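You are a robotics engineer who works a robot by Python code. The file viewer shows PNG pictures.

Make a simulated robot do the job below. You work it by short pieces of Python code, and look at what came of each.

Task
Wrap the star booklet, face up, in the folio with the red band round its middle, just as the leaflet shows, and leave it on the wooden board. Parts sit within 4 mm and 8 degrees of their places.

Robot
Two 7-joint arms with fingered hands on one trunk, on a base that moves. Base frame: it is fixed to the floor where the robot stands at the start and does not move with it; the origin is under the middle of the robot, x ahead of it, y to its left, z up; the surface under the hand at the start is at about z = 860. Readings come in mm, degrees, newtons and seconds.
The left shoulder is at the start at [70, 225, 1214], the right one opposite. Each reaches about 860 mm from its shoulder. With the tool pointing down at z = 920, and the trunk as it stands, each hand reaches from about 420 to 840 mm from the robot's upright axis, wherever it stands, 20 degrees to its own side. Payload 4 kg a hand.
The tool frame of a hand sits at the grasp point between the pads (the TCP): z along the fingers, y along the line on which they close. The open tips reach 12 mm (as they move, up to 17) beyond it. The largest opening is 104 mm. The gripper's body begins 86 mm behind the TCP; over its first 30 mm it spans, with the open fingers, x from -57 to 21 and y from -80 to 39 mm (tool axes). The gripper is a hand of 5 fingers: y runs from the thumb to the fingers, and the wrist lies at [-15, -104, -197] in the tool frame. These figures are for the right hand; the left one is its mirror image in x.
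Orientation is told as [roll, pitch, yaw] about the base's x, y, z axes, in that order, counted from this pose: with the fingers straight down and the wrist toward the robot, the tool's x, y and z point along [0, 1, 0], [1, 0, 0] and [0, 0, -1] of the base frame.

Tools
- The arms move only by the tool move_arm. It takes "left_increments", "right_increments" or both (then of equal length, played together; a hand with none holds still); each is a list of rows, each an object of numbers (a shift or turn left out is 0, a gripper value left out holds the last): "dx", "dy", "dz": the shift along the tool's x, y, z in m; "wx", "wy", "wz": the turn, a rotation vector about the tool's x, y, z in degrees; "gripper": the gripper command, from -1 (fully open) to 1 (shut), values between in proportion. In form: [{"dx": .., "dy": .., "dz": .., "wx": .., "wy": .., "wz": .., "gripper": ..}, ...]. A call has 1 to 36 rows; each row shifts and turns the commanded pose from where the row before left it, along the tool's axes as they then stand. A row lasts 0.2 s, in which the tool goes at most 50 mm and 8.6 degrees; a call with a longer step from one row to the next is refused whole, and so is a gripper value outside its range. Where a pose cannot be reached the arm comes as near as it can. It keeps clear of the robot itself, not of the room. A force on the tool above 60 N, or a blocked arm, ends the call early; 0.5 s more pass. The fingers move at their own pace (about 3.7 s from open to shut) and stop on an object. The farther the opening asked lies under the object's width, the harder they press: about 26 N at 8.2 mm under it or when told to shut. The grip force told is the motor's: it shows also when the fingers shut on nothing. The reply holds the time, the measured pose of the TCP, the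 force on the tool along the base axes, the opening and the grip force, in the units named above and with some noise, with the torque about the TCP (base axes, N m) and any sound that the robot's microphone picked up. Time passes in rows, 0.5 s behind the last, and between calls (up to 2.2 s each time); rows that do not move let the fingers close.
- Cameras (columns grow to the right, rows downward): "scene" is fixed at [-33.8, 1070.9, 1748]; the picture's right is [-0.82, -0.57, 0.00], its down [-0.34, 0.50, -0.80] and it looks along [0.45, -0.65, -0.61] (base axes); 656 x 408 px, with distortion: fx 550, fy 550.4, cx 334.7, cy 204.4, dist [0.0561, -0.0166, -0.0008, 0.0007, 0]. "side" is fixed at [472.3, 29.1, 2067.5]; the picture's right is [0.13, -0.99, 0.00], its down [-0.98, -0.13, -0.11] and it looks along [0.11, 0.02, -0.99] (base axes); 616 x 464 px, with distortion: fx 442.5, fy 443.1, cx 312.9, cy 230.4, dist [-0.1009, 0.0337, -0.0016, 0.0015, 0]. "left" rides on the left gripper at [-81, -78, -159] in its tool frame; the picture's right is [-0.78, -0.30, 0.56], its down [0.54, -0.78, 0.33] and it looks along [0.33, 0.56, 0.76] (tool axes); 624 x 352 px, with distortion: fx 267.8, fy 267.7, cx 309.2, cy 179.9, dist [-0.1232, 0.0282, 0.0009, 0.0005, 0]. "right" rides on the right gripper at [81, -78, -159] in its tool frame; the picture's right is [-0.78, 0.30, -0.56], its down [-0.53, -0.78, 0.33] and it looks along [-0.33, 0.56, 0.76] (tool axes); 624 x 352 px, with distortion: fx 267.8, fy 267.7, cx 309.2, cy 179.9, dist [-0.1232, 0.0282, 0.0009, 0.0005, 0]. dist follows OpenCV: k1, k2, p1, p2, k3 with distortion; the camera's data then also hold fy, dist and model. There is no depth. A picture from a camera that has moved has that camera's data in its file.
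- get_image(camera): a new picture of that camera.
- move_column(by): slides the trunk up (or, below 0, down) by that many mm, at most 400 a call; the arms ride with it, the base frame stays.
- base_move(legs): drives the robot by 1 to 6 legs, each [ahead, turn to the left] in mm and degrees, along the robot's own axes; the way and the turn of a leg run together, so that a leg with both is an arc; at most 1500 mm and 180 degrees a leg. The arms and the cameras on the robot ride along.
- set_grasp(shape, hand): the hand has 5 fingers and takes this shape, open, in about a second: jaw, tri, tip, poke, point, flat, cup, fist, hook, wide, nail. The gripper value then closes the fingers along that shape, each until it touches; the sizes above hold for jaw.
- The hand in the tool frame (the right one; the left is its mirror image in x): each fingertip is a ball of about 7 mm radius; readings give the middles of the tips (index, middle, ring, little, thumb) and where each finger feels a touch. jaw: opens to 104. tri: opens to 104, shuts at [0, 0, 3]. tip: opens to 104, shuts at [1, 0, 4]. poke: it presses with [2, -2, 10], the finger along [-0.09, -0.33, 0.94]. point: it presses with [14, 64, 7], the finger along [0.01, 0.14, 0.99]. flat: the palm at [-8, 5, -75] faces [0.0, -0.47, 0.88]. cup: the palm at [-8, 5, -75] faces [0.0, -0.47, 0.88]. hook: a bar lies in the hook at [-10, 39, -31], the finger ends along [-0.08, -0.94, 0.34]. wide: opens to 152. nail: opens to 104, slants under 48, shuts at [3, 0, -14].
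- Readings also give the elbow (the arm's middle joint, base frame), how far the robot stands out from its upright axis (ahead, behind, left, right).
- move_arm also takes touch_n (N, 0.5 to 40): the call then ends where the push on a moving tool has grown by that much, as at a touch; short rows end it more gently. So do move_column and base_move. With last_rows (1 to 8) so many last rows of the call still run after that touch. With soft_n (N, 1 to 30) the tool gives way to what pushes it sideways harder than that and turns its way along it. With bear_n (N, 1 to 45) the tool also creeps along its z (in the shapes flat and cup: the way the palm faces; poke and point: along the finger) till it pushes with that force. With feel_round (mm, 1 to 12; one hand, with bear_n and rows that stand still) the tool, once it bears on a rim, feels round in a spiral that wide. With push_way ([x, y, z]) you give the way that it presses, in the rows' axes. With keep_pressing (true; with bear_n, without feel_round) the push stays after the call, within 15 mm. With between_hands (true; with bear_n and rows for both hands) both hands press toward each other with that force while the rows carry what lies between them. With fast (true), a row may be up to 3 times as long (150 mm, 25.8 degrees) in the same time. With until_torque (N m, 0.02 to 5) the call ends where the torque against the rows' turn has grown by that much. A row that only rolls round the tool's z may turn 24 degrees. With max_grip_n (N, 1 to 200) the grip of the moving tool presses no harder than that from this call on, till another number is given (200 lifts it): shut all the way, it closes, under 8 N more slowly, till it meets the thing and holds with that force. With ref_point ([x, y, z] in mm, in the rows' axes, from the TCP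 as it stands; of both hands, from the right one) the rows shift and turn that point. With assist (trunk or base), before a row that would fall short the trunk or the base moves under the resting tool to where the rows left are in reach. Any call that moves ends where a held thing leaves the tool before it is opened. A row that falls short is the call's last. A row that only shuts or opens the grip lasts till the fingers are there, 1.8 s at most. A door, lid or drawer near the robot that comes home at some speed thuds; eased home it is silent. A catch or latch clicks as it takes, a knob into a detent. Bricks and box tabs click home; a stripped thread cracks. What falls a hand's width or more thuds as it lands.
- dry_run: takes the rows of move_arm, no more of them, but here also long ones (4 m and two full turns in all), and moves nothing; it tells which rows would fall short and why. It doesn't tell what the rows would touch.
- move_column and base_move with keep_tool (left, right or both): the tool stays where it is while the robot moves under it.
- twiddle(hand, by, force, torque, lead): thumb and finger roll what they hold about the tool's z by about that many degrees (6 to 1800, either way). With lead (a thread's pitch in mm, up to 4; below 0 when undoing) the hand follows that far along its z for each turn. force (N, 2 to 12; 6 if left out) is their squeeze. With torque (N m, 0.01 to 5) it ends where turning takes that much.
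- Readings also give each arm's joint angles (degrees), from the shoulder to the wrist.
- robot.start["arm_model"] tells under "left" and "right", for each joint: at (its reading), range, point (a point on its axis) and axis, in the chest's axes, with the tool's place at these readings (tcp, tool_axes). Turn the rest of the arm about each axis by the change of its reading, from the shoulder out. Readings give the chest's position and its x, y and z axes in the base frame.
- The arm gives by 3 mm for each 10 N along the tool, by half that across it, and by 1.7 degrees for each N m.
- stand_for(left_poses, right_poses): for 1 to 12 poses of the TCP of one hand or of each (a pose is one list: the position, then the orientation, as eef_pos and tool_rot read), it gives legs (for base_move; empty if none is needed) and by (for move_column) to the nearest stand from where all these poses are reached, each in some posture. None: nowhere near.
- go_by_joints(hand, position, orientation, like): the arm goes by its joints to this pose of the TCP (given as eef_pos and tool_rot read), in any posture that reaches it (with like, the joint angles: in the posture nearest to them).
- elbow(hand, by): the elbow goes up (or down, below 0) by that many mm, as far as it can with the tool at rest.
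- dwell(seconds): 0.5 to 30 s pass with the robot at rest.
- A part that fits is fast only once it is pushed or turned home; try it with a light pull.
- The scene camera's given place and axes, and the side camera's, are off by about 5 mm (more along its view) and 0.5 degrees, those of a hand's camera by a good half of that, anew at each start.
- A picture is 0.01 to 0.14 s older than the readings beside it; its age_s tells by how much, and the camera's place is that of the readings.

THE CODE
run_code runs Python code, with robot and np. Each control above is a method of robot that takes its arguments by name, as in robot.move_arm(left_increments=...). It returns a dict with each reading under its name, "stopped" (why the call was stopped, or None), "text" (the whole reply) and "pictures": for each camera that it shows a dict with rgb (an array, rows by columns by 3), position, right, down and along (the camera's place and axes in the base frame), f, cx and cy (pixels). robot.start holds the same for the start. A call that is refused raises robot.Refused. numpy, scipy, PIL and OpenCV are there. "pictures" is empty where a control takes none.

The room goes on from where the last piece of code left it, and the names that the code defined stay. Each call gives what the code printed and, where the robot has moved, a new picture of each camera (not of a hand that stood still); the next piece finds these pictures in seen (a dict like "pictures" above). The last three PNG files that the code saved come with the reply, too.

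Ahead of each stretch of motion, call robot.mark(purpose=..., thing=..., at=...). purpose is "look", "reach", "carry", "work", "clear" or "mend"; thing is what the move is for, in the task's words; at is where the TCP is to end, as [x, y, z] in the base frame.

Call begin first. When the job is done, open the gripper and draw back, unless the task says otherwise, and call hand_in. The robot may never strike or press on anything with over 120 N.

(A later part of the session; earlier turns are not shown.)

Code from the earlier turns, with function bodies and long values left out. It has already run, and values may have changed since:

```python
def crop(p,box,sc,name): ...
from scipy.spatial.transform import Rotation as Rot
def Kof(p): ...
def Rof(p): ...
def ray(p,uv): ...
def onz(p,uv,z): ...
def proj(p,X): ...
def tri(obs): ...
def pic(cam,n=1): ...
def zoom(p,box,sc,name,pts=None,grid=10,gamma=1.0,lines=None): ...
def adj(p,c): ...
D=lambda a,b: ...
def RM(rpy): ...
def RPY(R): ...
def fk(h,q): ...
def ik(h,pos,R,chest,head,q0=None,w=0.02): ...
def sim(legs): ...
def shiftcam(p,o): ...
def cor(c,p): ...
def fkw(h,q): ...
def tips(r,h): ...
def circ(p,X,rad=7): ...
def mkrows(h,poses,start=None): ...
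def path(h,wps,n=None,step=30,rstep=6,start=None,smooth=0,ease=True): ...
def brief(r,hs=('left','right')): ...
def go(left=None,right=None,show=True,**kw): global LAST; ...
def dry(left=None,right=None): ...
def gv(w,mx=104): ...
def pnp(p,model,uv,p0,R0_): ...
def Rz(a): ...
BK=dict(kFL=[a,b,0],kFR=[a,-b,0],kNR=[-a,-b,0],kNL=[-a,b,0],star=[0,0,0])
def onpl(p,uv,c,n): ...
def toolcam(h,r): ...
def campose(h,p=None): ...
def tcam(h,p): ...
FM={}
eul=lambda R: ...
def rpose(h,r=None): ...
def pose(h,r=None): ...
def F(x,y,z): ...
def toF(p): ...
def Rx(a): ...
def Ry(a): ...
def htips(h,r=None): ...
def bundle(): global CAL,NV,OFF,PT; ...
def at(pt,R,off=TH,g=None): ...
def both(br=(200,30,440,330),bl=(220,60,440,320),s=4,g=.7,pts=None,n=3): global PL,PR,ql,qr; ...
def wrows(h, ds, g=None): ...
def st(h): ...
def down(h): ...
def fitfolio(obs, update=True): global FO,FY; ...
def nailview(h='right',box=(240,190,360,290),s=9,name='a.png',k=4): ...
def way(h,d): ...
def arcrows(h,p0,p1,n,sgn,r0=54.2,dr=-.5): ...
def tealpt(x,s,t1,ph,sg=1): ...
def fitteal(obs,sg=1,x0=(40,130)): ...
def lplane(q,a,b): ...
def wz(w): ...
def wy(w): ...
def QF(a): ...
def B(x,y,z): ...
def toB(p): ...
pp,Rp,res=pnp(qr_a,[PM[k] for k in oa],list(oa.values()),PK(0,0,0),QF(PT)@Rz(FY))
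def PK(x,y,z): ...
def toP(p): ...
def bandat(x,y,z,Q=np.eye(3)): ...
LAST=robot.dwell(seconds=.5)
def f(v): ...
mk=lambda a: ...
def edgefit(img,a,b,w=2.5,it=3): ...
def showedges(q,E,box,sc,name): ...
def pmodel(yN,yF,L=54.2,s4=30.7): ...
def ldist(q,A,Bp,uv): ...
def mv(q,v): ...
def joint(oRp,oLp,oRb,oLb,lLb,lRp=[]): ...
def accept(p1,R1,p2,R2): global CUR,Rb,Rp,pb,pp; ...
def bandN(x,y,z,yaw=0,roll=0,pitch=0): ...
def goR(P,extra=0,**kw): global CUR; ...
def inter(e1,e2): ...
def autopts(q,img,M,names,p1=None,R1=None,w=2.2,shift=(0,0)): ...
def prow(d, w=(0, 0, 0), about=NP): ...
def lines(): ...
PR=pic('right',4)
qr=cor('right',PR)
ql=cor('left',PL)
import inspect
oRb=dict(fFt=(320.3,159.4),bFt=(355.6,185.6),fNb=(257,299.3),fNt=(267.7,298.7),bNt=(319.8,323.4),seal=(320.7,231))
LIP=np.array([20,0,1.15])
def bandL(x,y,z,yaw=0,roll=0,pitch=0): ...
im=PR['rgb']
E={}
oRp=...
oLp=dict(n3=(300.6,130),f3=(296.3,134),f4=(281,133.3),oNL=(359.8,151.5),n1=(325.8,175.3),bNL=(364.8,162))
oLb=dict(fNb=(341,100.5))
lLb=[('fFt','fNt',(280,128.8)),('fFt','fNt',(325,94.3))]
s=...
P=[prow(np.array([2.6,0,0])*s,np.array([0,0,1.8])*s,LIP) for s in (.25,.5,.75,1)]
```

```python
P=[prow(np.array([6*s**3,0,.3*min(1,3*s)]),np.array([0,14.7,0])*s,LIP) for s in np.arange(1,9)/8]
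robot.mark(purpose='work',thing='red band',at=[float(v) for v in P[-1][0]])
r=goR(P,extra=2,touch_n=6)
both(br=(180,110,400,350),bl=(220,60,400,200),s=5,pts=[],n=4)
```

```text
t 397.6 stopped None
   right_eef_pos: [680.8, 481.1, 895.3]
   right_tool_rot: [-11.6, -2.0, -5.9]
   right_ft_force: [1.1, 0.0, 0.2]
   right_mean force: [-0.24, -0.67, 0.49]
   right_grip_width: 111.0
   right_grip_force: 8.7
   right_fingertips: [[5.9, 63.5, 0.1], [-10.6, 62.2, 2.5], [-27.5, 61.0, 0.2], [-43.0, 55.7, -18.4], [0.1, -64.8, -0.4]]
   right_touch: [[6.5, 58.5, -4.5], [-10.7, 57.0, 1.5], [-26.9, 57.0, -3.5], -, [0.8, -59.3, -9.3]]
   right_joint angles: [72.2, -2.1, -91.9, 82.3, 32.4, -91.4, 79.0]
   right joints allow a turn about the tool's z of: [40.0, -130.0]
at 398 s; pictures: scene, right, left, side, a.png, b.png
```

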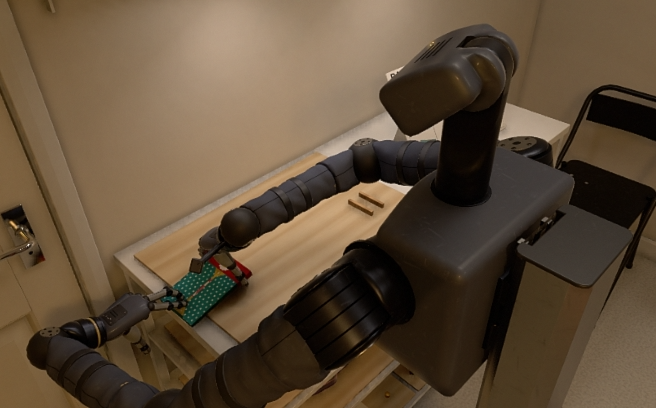

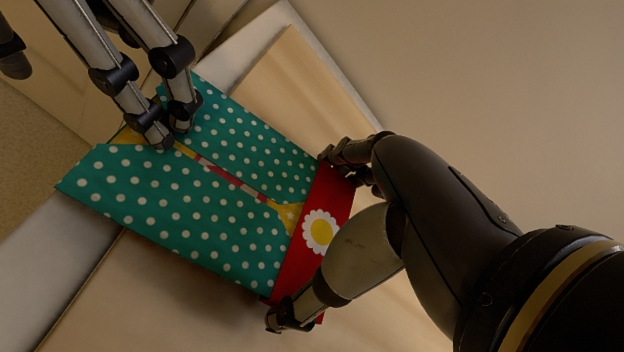

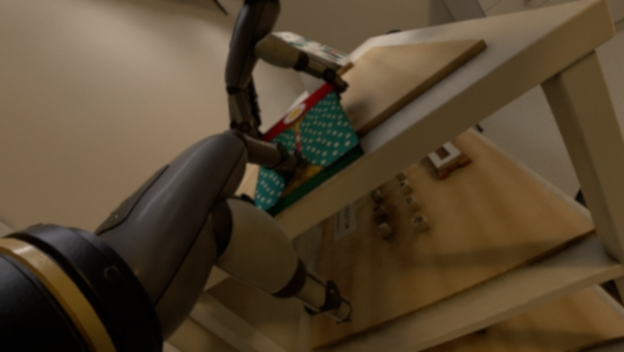

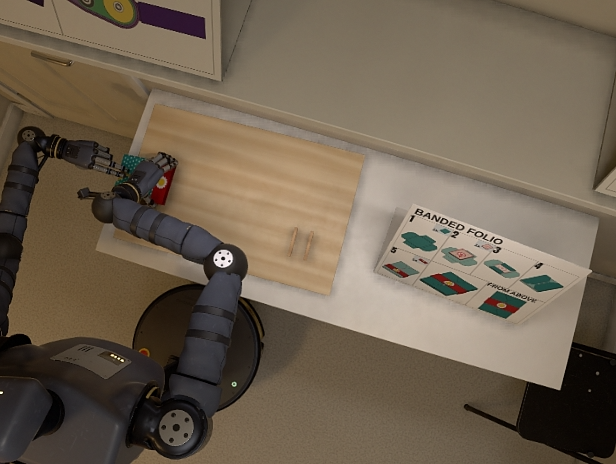

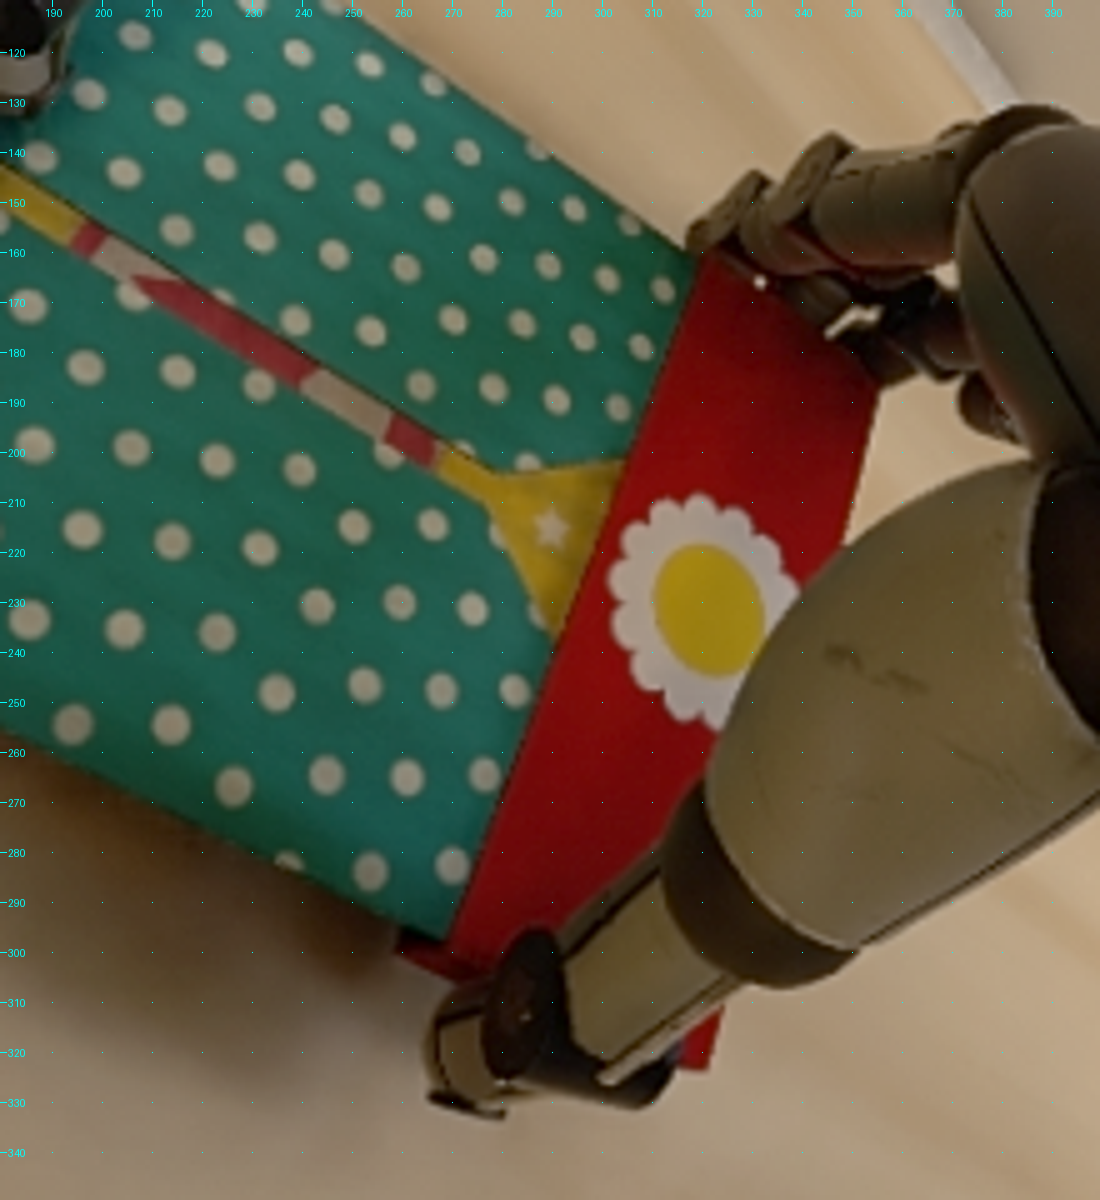

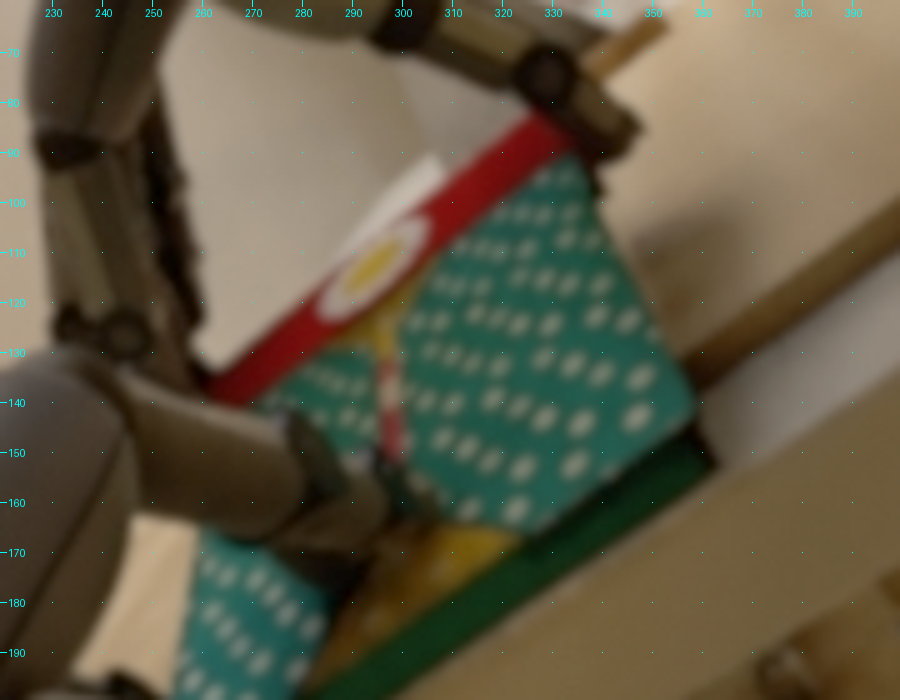

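```python
brief(LAST,['left'])
print(LAST['text'][-500:])
zoom(qr,(40,50,220,210),6,'a.png',gamma=.7);zoom(ql,(275,85,375,180),10,'b.png',gamma=.7);zoom(qr,(250,150,360,335),6,'c.png',gamma=.6)
```

```text
t 397.6 stopped None
   left_eef_pos: [703.1, 643.2, 848.5]
   left_tool_rot: [0.9, -34.8, -97.7]
   left_ft_force: [2.0, 6.2, 10.4]
   left_mean force: [1.82, 5.71, 9.66]
   left_still pressing with: 12
   left_grip_width: 103.3
   left_grip_force: 0.0
   left_fingertips: [[-9.0, 58.9, 2.3], [9.0, 62.4, 2.6], [24.9, -6.7, -54.6], [36.6, -7.6, -61.4], [-0.6, -59.1, 2.0]]
   left_touch: [[-10.9, 58.5, 6.1], [11.2, 63.7, 10.0], -, -, -]
   left_joint angles: [33.3, 32.3, -13.4, 53.7, 105.5, -95.2, -96.8]
   right joints allow a turn about the tool's z of: [40.0, -130.0]
58.5, -4.5], [-10.7, 57.0, 1.5], [-26.9, 57.0, -3.5], -, [0.8, -59.3, -9.3]]
right_joint angles: [72.2, -2.1, -91.9, 82.3, 32.4, -91.4, 79.0]
right_elbow: [480.0, 221.2, 1114.2]
right joints allow a turn about the tool's z of: [40.0, -130.0]
trunk travel left (down, up): [-709.0, 231.0]
robot x, y, heading: [133.9, 472.5, -9.2]
stands out: [617.0, 270.0, 507.0, 308.0]
chest position: [133.1, 472.2, 1214.0]
chest axes: [[0.9872, -0.1593, 0.0009], [0.1593, 0.9872, -0.0004], [-0.0008, 0.0006, 1.0]]
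at 398 s; pictures: a.png, b.png, c.png
```

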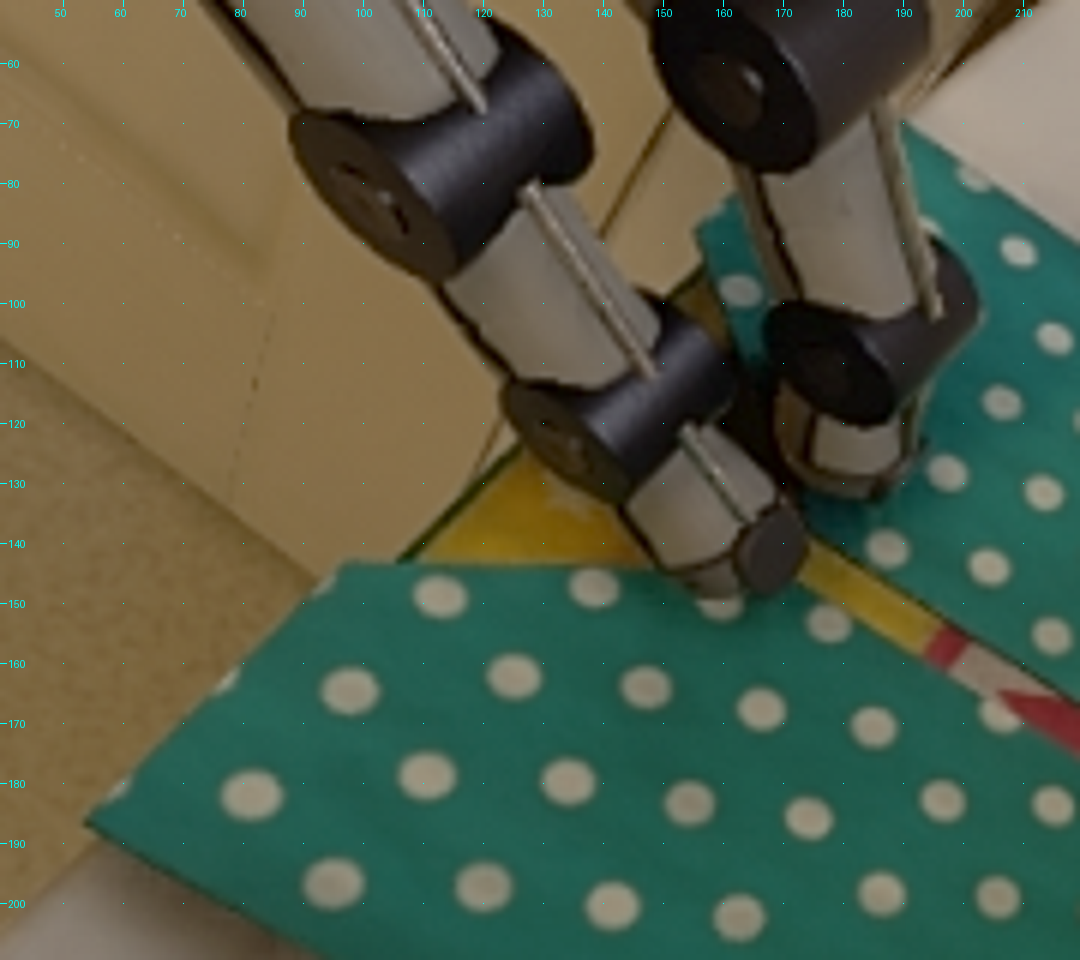

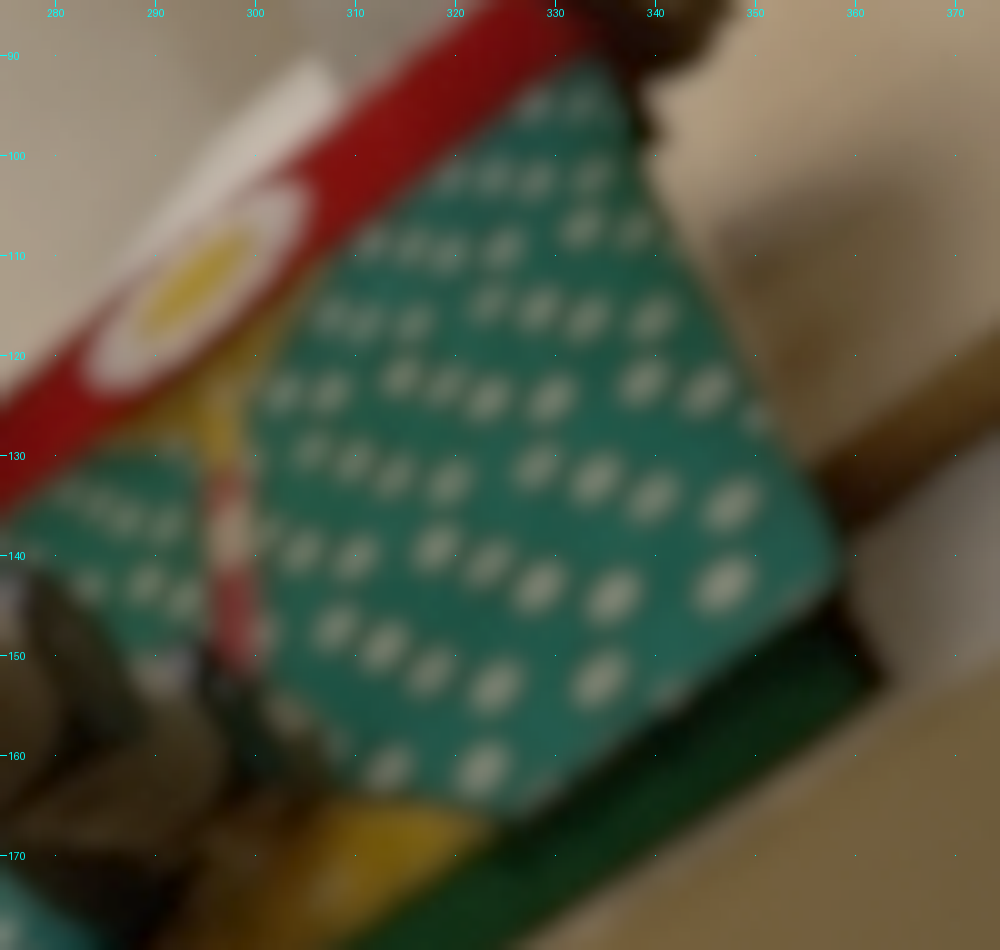

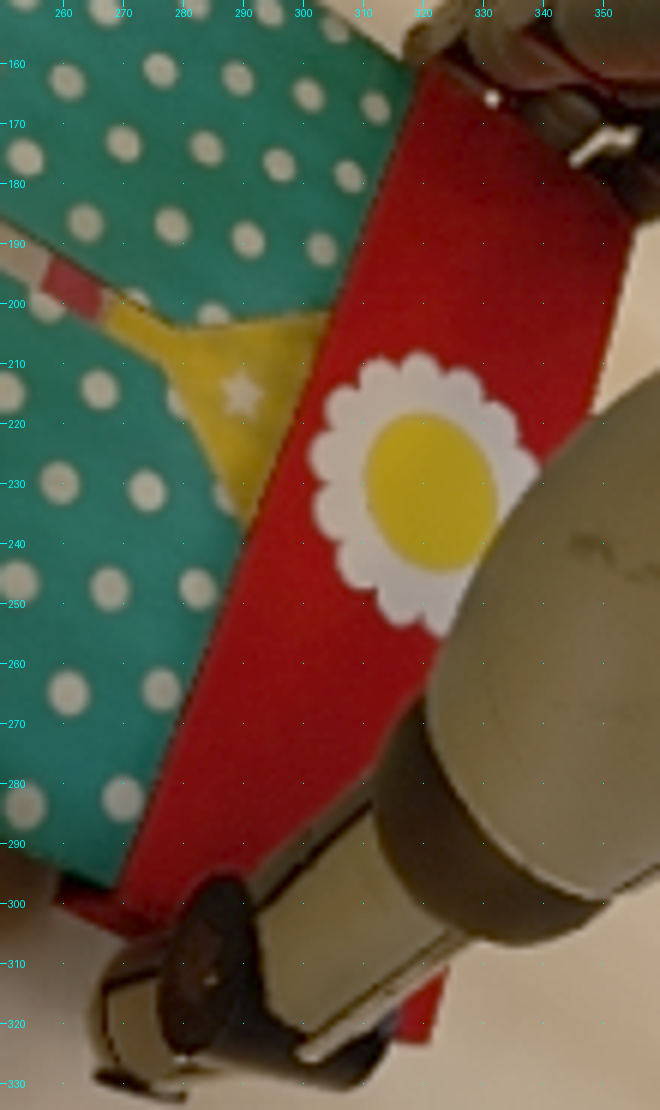

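```python
oRb=dict(fFt=(320.5,159.5),bFt=(355.8,185.7),fNb=(258.3,299.7),fNt=(268.6,299),bNt=(321,323.3),seal=(321.2,231.3))
oRp=dict(f3=(279,204),n3=(276.3,210.5),n1=(96.5,142.8),oNL=(53.5,186.3),f1=(155,88))
oLp=dict(n3=(298.7,125.3),f3=(294.5,128.7),oNL=(358.8,142.3),n1=(325.8,167),bNL=(363.7,152.7))
oLb=dict(seal=(294.5,113),fNb=(341.5,98.5))
im=PR['rgb'];eF=edgefit(im,(225,92),(300,148),w=2.2,it=6);eN=edgefit(im,(200,265),(250,289),w=2.2,it=6);print(eF,eN)
p1,R1,p2,R2,s=joint(oRp,oLp,oRb,oLb,[],[('oNR','oNL',eN[0]),('oNR','oNL',eN[1]),('oFR','oFL',eF[0]),('oFR','oFL',eF[1])])
print(s.fun.round(1)); print(p1,Rot.from_matrix(R1).as_euler('xyz',degrees=True))
for t in htips('left')[:2]: print('left tip',(np.array(t)-p1)@R1)
for t in htips('right'): print('right tip',(np.array(t)-p1)@R1)
for t in [(753,569,869),(585,588.5,869)]: print('board edge',(np.array(t)-p1)@R1)
```

```text
(array([223.99,  93.36]), array([300.21, 147.71]), np.float64(0.07404138692824601)) (array([199.88, 265.25]), array([249.94, 289.13]), np.float64(0.10669571926434218))
max res 2.2 pkg [-0.16 -1.75  2.37 -0.    0.73  1.88] yN,yF,L,s4 [ 57.07 -56.65  54.03  30.62] lcam [-1.22  2.5   0.34 -0.13  0.04  0.16]
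band rel: pos [-77.04   0.24  -2.97] rot [ 0.2   0.78 -0.96]
 mouth N bot [-56.07  56.79  -1.9 ]
 mouth N top [-55.89  56.74  11.1 ]
 mouth F bot [-57.98 -57.    -2.29]
 mouth F top [-57.8  -57.04  10.71]
[ 0.2 -0.3 -0.   0.2  1.2  0.4 -1.2  0.   0.  -0.2 -0.6  0.5  0.3 -0.2 -1.  -0.7 -0.2 -1.5  1.6  2.2  0.7  0.7  0.1 -0.8  0.1  0.1  0.1 -0.1 -0.1 -0.1 -0.7
  0.2 -0.3  0.6  0.2 -0.8 -0.7  0.2  0.3  0.1 -0.5  1.   0.1 -0.2  0.1  0.3 -0.2 -0.1]
[687.38 545.53 876.55] [ 0.19 12.43 83.42]
left tip [45.52  5.52 14.49]
left tip [ 41.97 -12.42  15.76]
right tip [-62.76 -63.91   7.57]
right tip [-79.23 -62.77   4.86]
right tip [-96.17 -61.55   6.85]
right tip [-111.98  -55.62   24.99]
right tip [-69.01  64.29   3.15]
board edge [ 31.74 -62.5   -0.53]
board edge [ 31.85 106.63  -1.06]
at 398 s; pictures: none, as the robot has not moved
```

```python
accept(p1,R1,p2,R2)
CEN=np.array([0,0,7.65])
P=[prow(np.array([75*s,-.1*s,.4*s]),np.array([0,-.6,.8])*min(1,s*3),CEN) for s in np.arange(1,17)/16]
robot.mark(purpose='work',thing='red band',at=[float(v) for v in P[-1][0]])
r=goR(P,extra=2,touch_n=7,show=['left','right'])
both(br=(130,80,400,350),bl=(220,60,400,220),s=4.5,pts=[],n=4)
```

```text
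t 401.4 stopped None
   left_eef_pos: [702.2, 642.2, 850.4]
   left_tool_rot: [1.3, -34.9, -98.0]
   left_ft_force: [1.1, 2.6, 12.0]
   left_mean force: [0.15, 2.66, 12.18]
   left_still pressing with: 12
   left_grip_width: 100.9
   left_grip_force: 0.1
   left_fingertips: [[-8.6, 59.0, 1.9], [8.7, 59.1, 4.1], [24.9, -6.7, -54.6], [36.6, -7.6, -61.4], [-0.6, -59.1, 2.0]]
   left_touch: [-, [11.2, 61.6, 10.9], -, -, -]
   left_joint angles: [33.2, 32.3, -13.3, 54.0, 105.7, -95.2, -96.9]
   right_eef_pos: [688.5, 553.6, 881.1]
   right_tool_rot: [-10.9, -1.9, -5.5]
   right_ft_force: [0.0, -0.1, -0.7]
   right_mean force: [0.28, -0.33, -0.19]
   right_grip_width: 111.0
   right_grip_force: 9.4
   right_fingertips: [[5.9, 63.5, 0.1], [-10.6, 62.2, 2.5], [-27.5, 61.0, 0.2], [-43.0, 55.7, -18.4], [0.8, -64.7, -1.1]]
   right_touch: [[6.2, 57.9, -5.4], [-10.7, 57.2, 1.9], [-26.1, 57.0, -3.7], -, [0.7, -58.8, -9.7]]
   right_joint angles: [70.3, -15.3, -92.7, 65.7, 31.4, -87.2, 77.9]
   right joints allow a turn about the tool's z of: [10.0, -110.0]
at 401 s; pictures: scene, right, side, a.png, b.png
```

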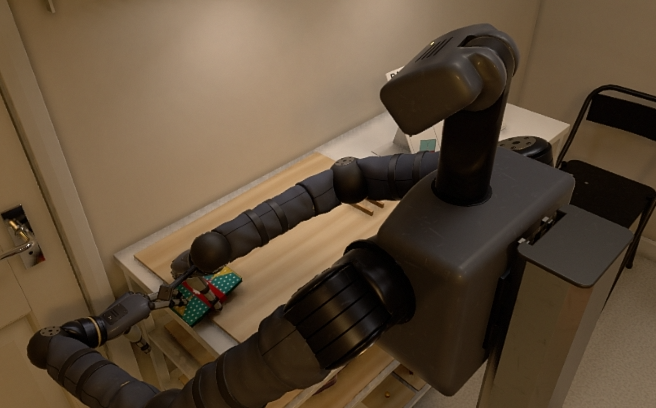

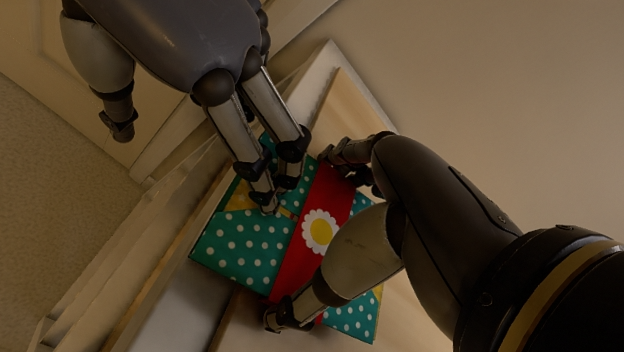

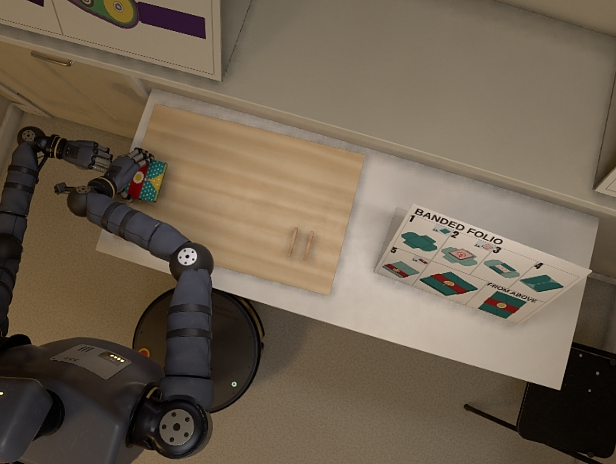

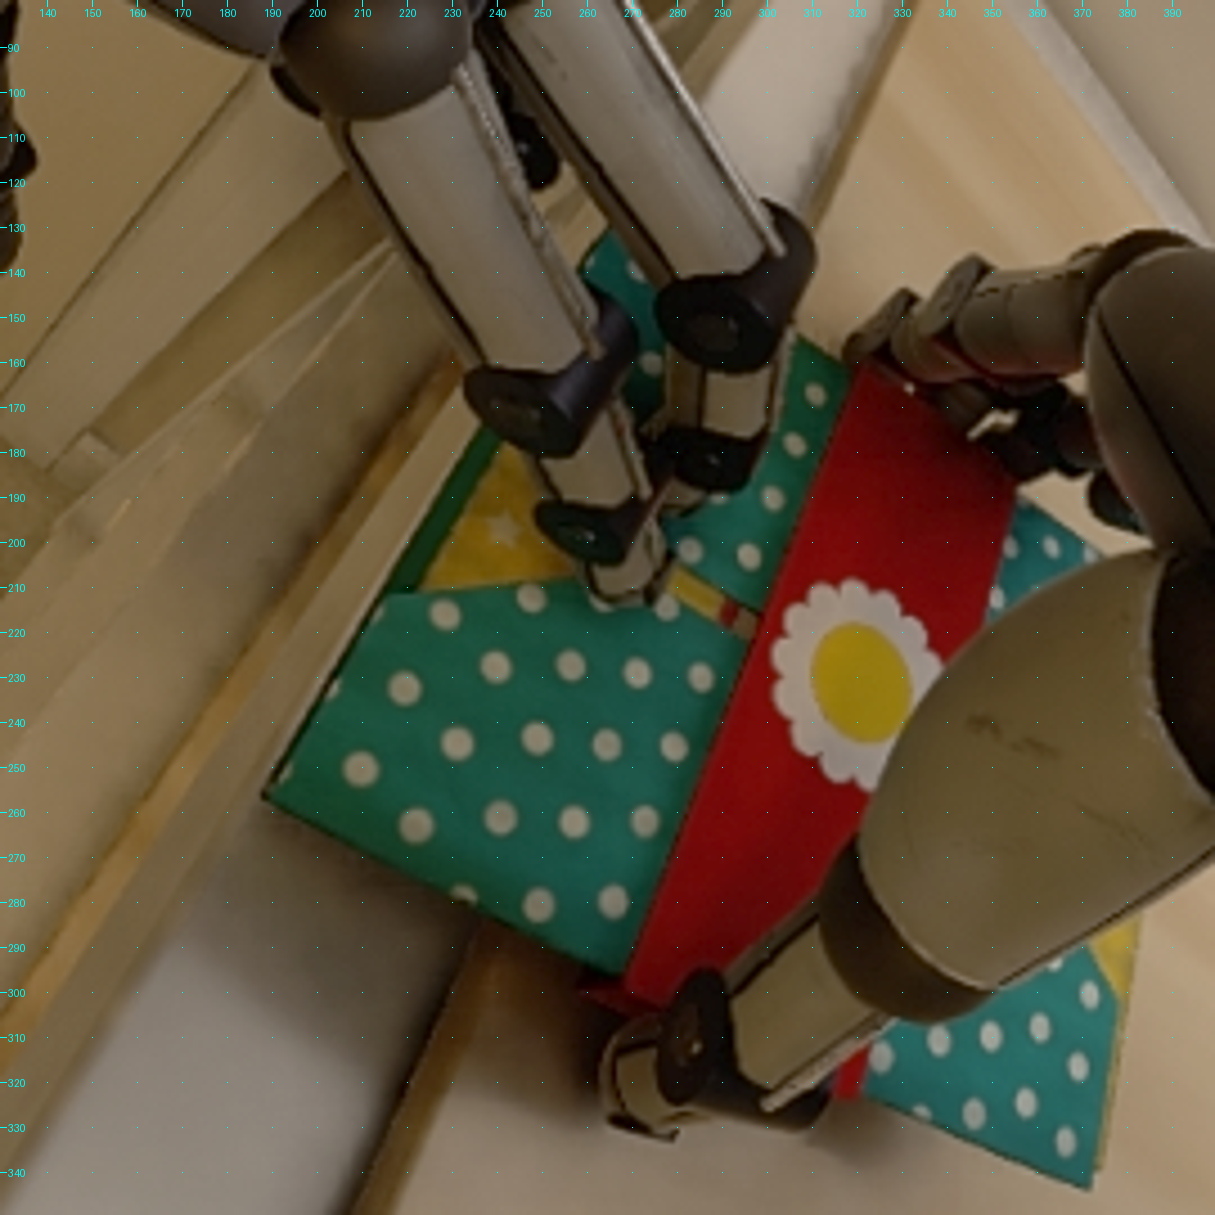

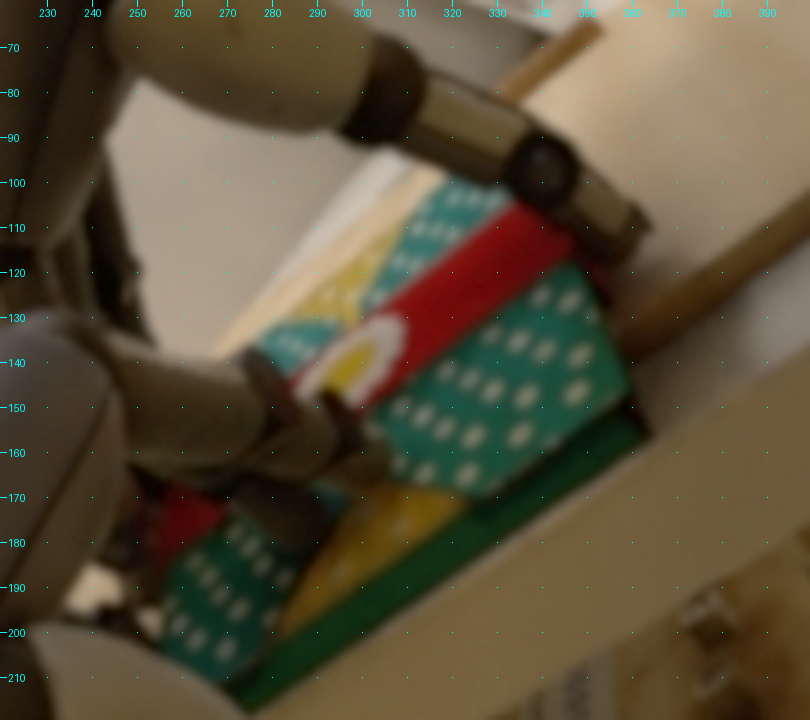

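```python
oRp=dict(oNL=(189.5,256),oNR=(371.8,343.5),n4=(378,299.5),n1=(215.3,211.8),f1=(258,139.5))
oLp=dict(oNL=(359.3,146.3),n1=(326,170.5),bNL=(364.3,156.5))
oLb=dict(seal=(298.5,141.5))
p1,R1,p2,R2,s=joint(oRp,oLp,oRb,oLb,[],[('oFR','oFL',(310,156)),('oFR','oFL',(365,196.3))])
print(s.fun.round(1)); print(p1,Rot.from_matrix(R1).as_euler('xyz',degrees=True))
for nm,uv,z in [('yel L',(221.7,211),9.5),('yel L2',(240.5,181),9.5),('yel R',(382.7,284),9.5),('yel R2',(374.5,339),9.5),('yel L tip',(290,215),9)]:
    print(nm,(onpl(qr,uv,p1+R1@[0,0,z],R1[:,2])-p1)@R1)
zoom(qr,(170,160,270,280),9,'a.png',gamma=.6);zoom(qr,(320,270,400,352),11,'b.png',gamma=.7)
qs=cor('side',pic('side',5));zoom(qs,(360,195,600,345),5,'c.png',grid=0)
```

```text
max res 8.3 pkg [-1.34  0.28 -7.29  9.76 -1.   -0.41] yN,yF,L,s4 [ 58.57 -77.22  54.2   31.2 ] lcam [-2.43  0.98  2.22  0.07  2.52  1.22]
band rel: pos [-1.75  0.68  4.45] rot [-9.33  0.77 -0.09]
 mouth N bot [18.3  56.96 -3.91]
 mouth N top [18.47 59.07  8.92]
 mouth F bot [ 18.24 -55.33  14.55]
 mouth F top [ 18.42 -53.22  27.38]
[ 3.9 -2.5  4.1  0.1 -8.3  6.  -0.2 -1.1 -6.8  5.8 -3.  -3.9  3.5  3.   0.5  0.6  0.6  0.6 -0.2 -0.6 -0.2  0.2  0.2 -0.2  0.1  0.4 -0.6  0.  -0.7  0.5 -6.6
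 -4.7 -1.   0.4  0.9  0.1  4.2  2.   0.   0.5]
[686.04 545.81 869.26] [ 9.85 11.48 82.91]
yel L [66.55 24.34  9.5 ]
yel L2 [65.14 -4.26  9.5 ]
yel R [-79.78   7.79   9.5 ]
yel R2 [-72.28  54.61   9.5 ]
yel L tip [21.17 -2.95  9.  ]
at 401 s; pictures: a.png, b.png, c.png
```

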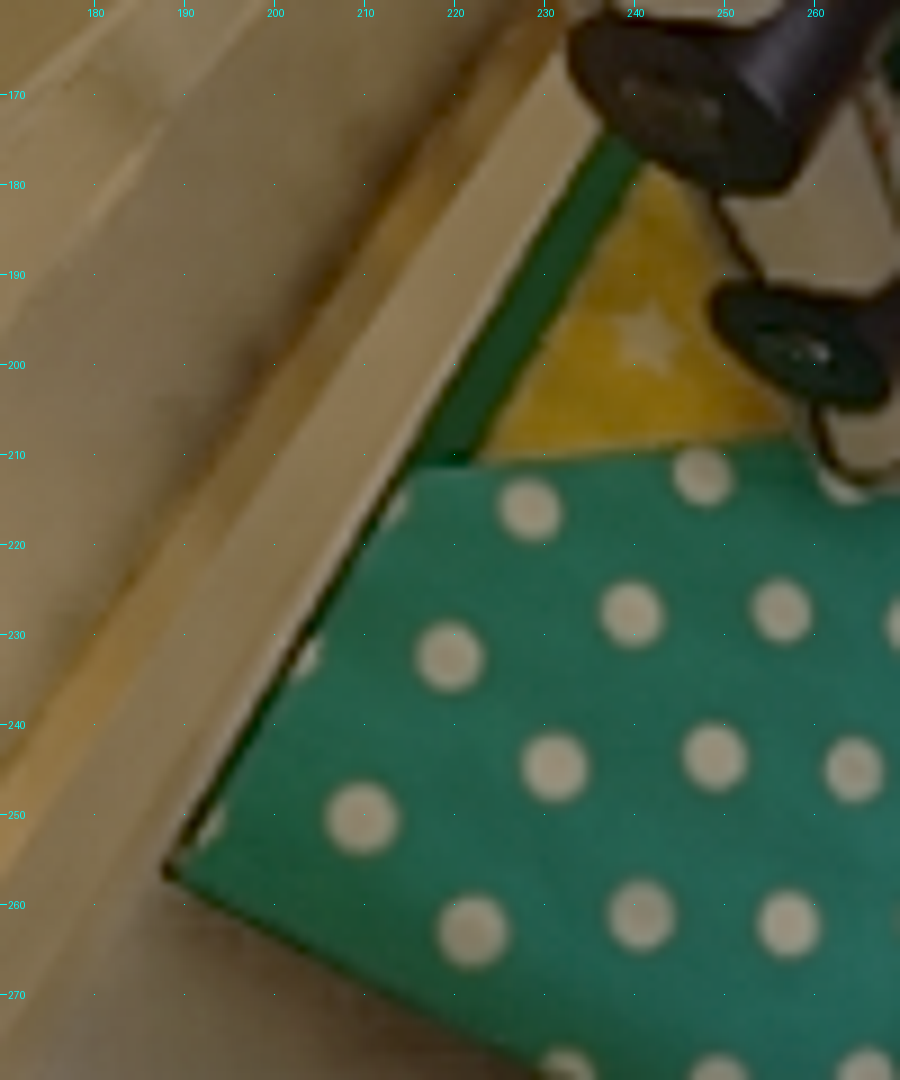

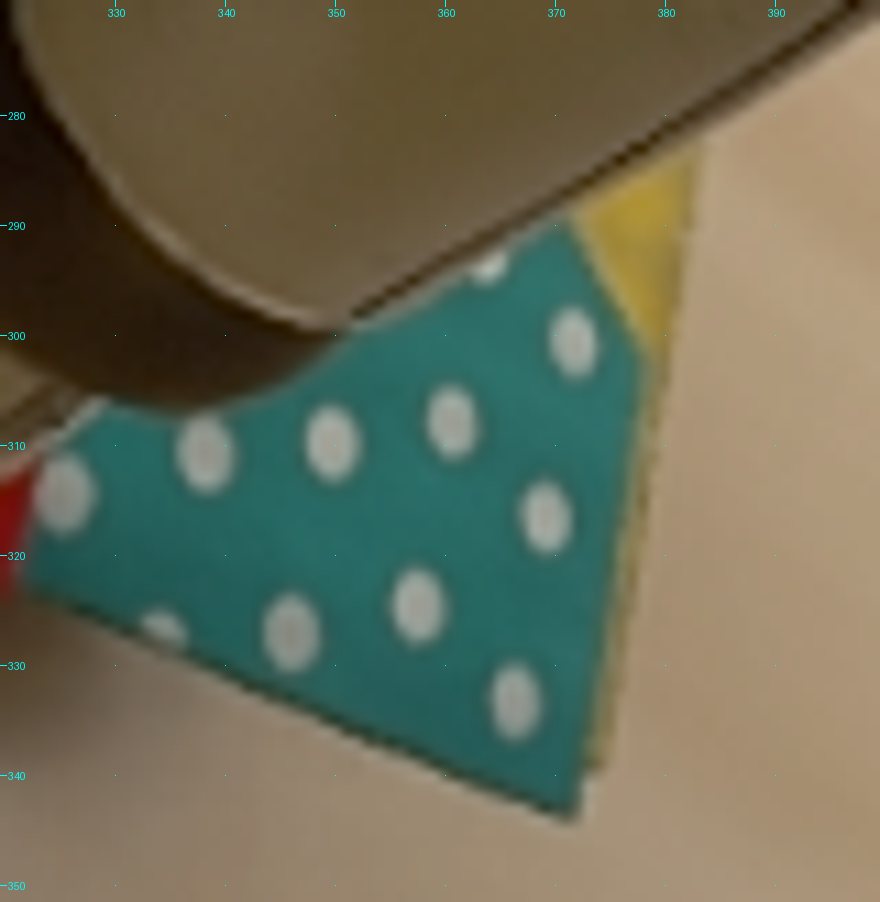

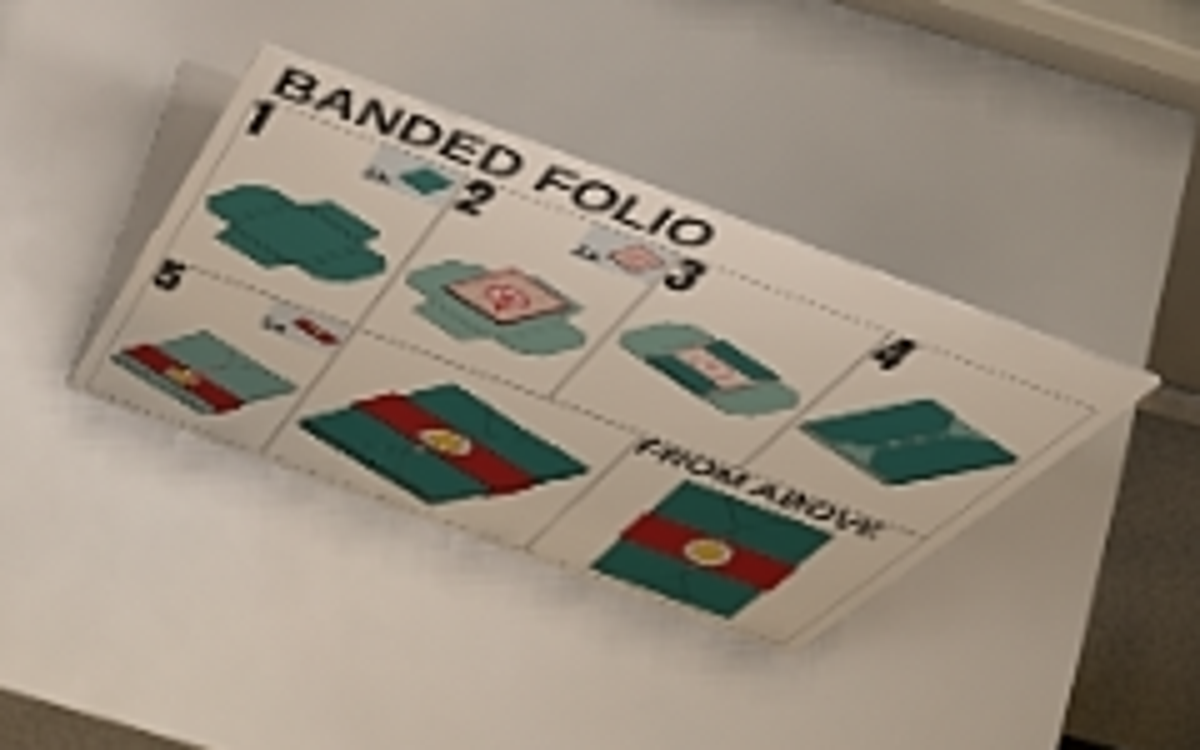

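```python
oRp=dict(oNL=(189,256.3),oNR=(371.8,343.7),n4=(378.3,303),n1=(215.5,211.7))
p1,R1,p2,R2,s=joint(oRp,oLp,oRb,oLb,[],[('oFR','oFL',(310,156)),('oFR','oFL',(365,196.3))])
print(s.fun.round(1)); print(p1,Rot.from_matrix(R1).as_euler('xyz',degrees=True))
for nm,uv,z in [('yel L',(221.7,211),9.5),('yel L2',(239,181),9.5),('base L',(213.7,211),-.7),('yel R',(383.3,284),9.5),('yel R2',(374.5,339),9.5),('yel L tip',(290,215),9)]:
    print(nm,(onpl(qr,uv,p1+R1@[0,0,z],R1[:,2])-p1)@R1)
for z in (7,8.5,10):
    print(z,'R',(onpl(qr,(221.7,211),p1+R1@[0,0,z],R1[:,2])-p1)@R1,'L',(onpl(ql,(303,186),p1+R1@[0,0,z],R1[:,2])-p1)@R1)
print(FM)
zoom(ql,(250,130,375,225),9,'b.png',gamma=.6)
```

```text
max res 2.1 pkg [-0.19  0.98 -1.04  0.58  0.37 -0.72] yN,yF,L,s4 [ 57.3  -55.89  54.2   30.51] lcam [-4.67  3.32 -0.76 -0.18  0.23  1.13]
band rel: pos [-1.38  0.88 -2.02] rot [-0.25 -0.52  0.25]
 mouth N bot [18.36 57.87 -0.93]
 mouth N top [18.24 57.92 12.07]
 mouth F bot [ 18.85 -55.93  -0.44]
 mouth F top [ 18.73 -55.88  12.56]
[ 0.8 -0.5  0.3  1.1 -0.6 -1.  -0.1 -0.8 -0.8 -1.1  1.3 -1.8  1.4  2.1  0.6  0.7 -0.2 -0.5 -0.2  0.3  0.2  0.  -0.1  0.3 -0.7  0.3 -1.8  0.8  0.5 -0.5 -1.9
  1.3 -0.3 -0.3  0.4  1.9  0.  -0.2]
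[687.19 546.5  875.51] [ 0.61 12.81 82.68]
yel L [66.79 24.2   9.5 ]
yel L2 [66.94 -0.53  9.5 ]
base L [70.26 22.63 -0.7 ]
yel R [-73.24  10.2    9.5 ]
yel R2 [-72.95  52.92   9.5 ]
yel L tip [23.9   0.44  9.  ]
7 R [66.55 23.12  7.  ] L [60.88 -1.02  7.  ]
8.5 R [66.69 23.77  8.5 ] L [63.35  0.16  8.5 ]
10 R [66.84 24.42 10.  ] L [65.83  1.34 10.  ]
{'bFL': array([ 70.05, -54.35,   0.  ]), 'bFR': array([-70.05, -54.35,   0.  ]), 'bNL': array([70.05, 54.35,  0.  ]), 'bNR': array([-70.05,  54.35,   0.  ]), 'f1': array([ 70.05, -95.7 ,   0.  ]), 'f4': array([-70.05, -95.7 ,   0.  ]), 'n1': array([70.05, 95.7 ,  0.  ]), 'n4': array([-70.05,  95.7 ,   0.  ]), 'f2': array([  40.  , -119.15,    0.  ]), 'f3': array([ -40.  , -119.15,    0.  ]), 'n2': array([ 40.  , 119.15,   0.  ]), 'n3': array([-40.  , 119.15,   0.  ]), 'rF': array([-120.8,  -44.2,    0. ]), 'rN': array([-120.8,   44.2,    0. ]), 'lF': array([120.8, -44.2,   0. ]), 'lN': array([120.8,  44.2,   0. ])}
at 401 s; pictures: b.png
```

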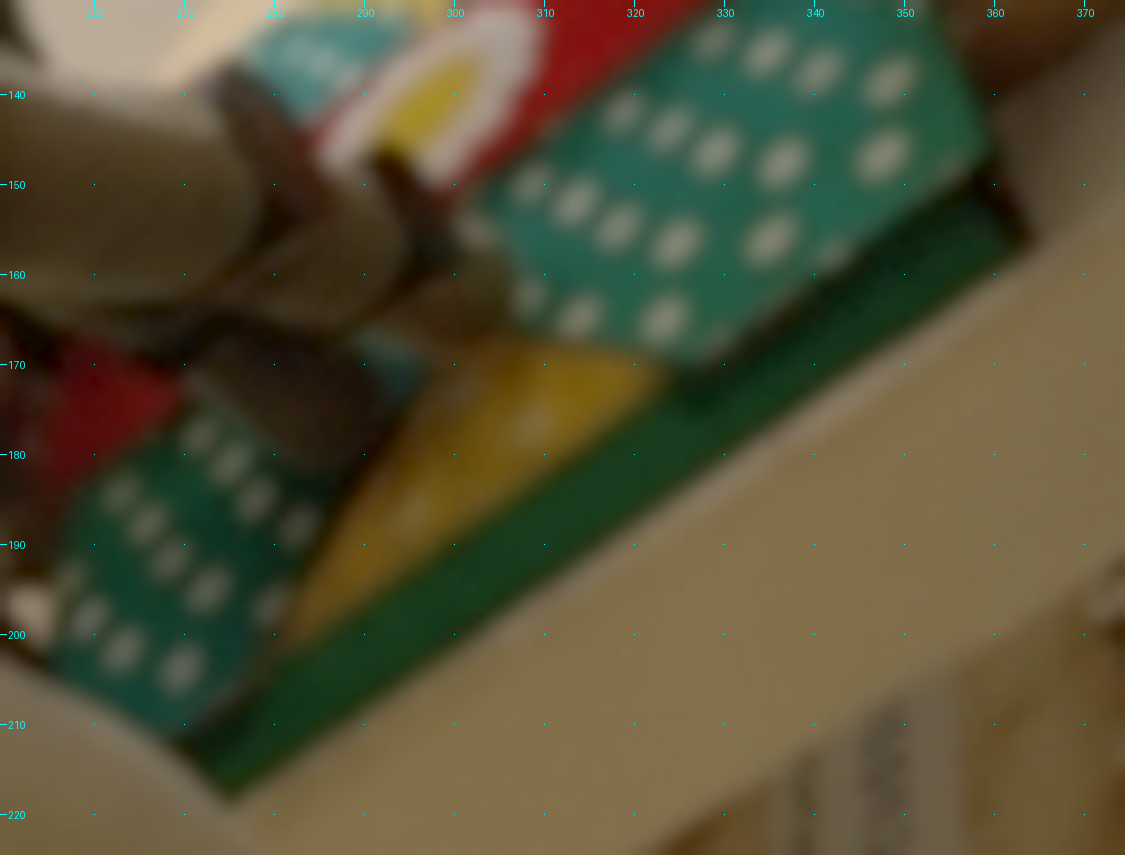

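```python
accept(p1,R1,p2,R2)
Q=Rot.from_rotvec([.2,.78,-.96],degrees=True).as_matrix();Rv=R2@Q.T;pv=p2-Rv@np.array([-77.04,.24,-2.97])
for nm,uv,z in [('L tip',(195.3,156.7),9),('ring in L',(199.7,159),8.3),('ring in R',(257.7,194.7),8.3),('ring out R',(266.3,200),8.3),('R tip',(267.5,200.7),9),('yel L crease',(110,141.5),9.5)]:
    print(nm,(onpl(qr,uv,pv+Rv@[0,0,z],Rv[:,2])-pv)@Rv)
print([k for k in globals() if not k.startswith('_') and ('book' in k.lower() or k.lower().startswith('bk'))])
zoom(qs,(105,135,185,215),12,'a.png',grid=10)
```

```text
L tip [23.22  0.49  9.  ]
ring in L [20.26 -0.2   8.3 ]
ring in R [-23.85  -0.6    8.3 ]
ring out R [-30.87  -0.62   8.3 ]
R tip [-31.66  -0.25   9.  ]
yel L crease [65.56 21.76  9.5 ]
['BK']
at 401 s; pictures: a.png
```

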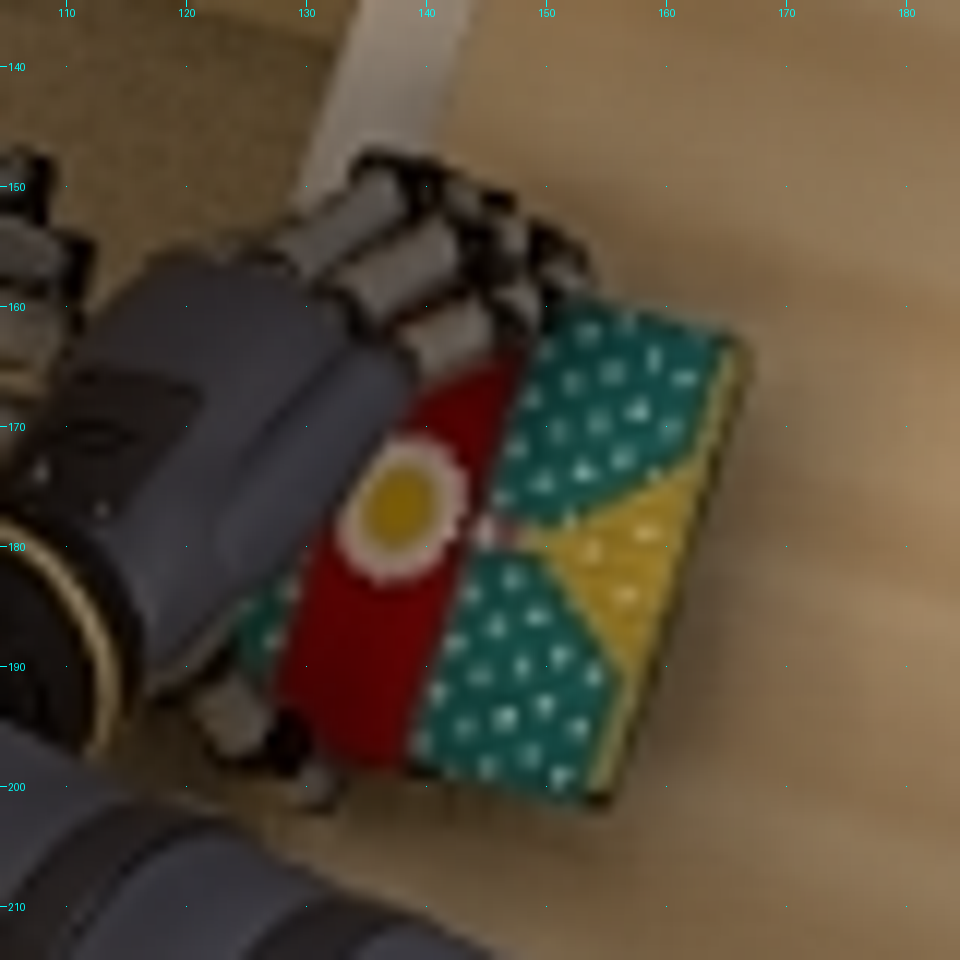

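```python
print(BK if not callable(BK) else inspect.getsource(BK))
P=[prow([1.5,0,0])]
robot.mark(purpose='work',thing='red band',at=[float(v) for v in P[-1][0]])
r=goR(P,touch_n=6,show=['left','right'])
pl,Rl=pose('left')
n=Rp@np.array([.1,0,1]);n/=np.linalg.norm(n)
PLs=[(pl+n*d,Rl) for d in (2,4,7,11,15)]
robot.mark(purpose='clear',thing='folio',at=[float(v) for v in PLs[-1][0]])
r=go(left=PLs,show=['left','right'])
both(br=(130,80,400,350),bl=(220,60,400,260),s=4.5,pts=[],n=4)
```

```text
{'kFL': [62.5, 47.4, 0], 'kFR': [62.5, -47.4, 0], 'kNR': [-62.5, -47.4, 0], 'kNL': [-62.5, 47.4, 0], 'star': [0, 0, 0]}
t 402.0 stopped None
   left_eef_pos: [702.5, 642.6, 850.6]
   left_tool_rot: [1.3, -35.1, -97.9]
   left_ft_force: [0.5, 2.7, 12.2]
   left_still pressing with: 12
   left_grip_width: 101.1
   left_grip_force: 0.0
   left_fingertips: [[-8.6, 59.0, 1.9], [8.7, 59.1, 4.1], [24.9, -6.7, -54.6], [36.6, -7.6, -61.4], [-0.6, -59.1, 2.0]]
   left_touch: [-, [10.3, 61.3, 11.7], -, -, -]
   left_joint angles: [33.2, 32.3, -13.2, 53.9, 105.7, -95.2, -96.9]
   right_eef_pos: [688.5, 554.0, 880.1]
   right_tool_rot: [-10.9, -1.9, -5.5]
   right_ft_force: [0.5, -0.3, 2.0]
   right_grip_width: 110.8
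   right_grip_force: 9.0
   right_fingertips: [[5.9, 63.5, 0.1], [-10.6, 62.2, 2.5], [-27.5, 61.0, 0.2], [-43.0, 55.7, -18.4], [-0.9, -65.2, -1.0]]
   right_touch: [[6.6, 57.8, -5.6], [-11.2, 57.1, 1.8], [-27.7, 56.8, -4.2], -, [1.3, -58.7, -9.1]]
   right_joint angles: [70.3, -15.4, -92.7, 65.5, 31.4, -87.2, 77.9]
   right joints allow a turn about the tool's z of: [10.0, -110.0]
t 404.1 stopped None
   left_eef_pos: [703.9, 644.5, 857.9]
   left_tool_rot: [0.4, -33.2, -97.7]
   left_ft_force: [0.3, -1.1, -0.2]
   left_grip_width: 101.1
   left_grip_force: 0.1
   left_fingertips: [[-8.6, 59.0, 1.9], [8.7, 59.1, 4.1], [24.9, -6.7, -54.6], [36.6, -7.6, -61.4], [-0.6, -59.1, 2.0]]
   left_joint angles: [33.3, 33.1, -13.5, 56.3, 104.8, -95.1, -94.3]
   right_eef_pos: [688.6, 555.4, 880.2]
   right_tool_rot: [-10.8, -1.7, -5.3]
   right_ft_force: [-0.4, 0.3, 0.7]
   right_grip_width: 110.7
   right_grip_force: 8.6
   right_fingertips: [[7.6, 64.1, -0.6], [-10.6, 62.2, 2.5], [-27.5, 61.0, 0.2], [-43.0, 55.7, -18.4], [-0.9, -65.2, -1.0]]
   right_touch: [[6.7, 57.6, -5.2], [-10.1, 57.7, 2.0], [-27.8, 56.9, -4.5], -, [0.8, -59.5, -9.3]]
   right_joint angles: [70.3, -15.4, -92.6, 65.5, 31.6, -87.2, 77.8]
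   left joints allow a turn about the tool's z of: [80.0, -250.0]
at 404 s; pictures: scene, left, side, a.png, b.png
```

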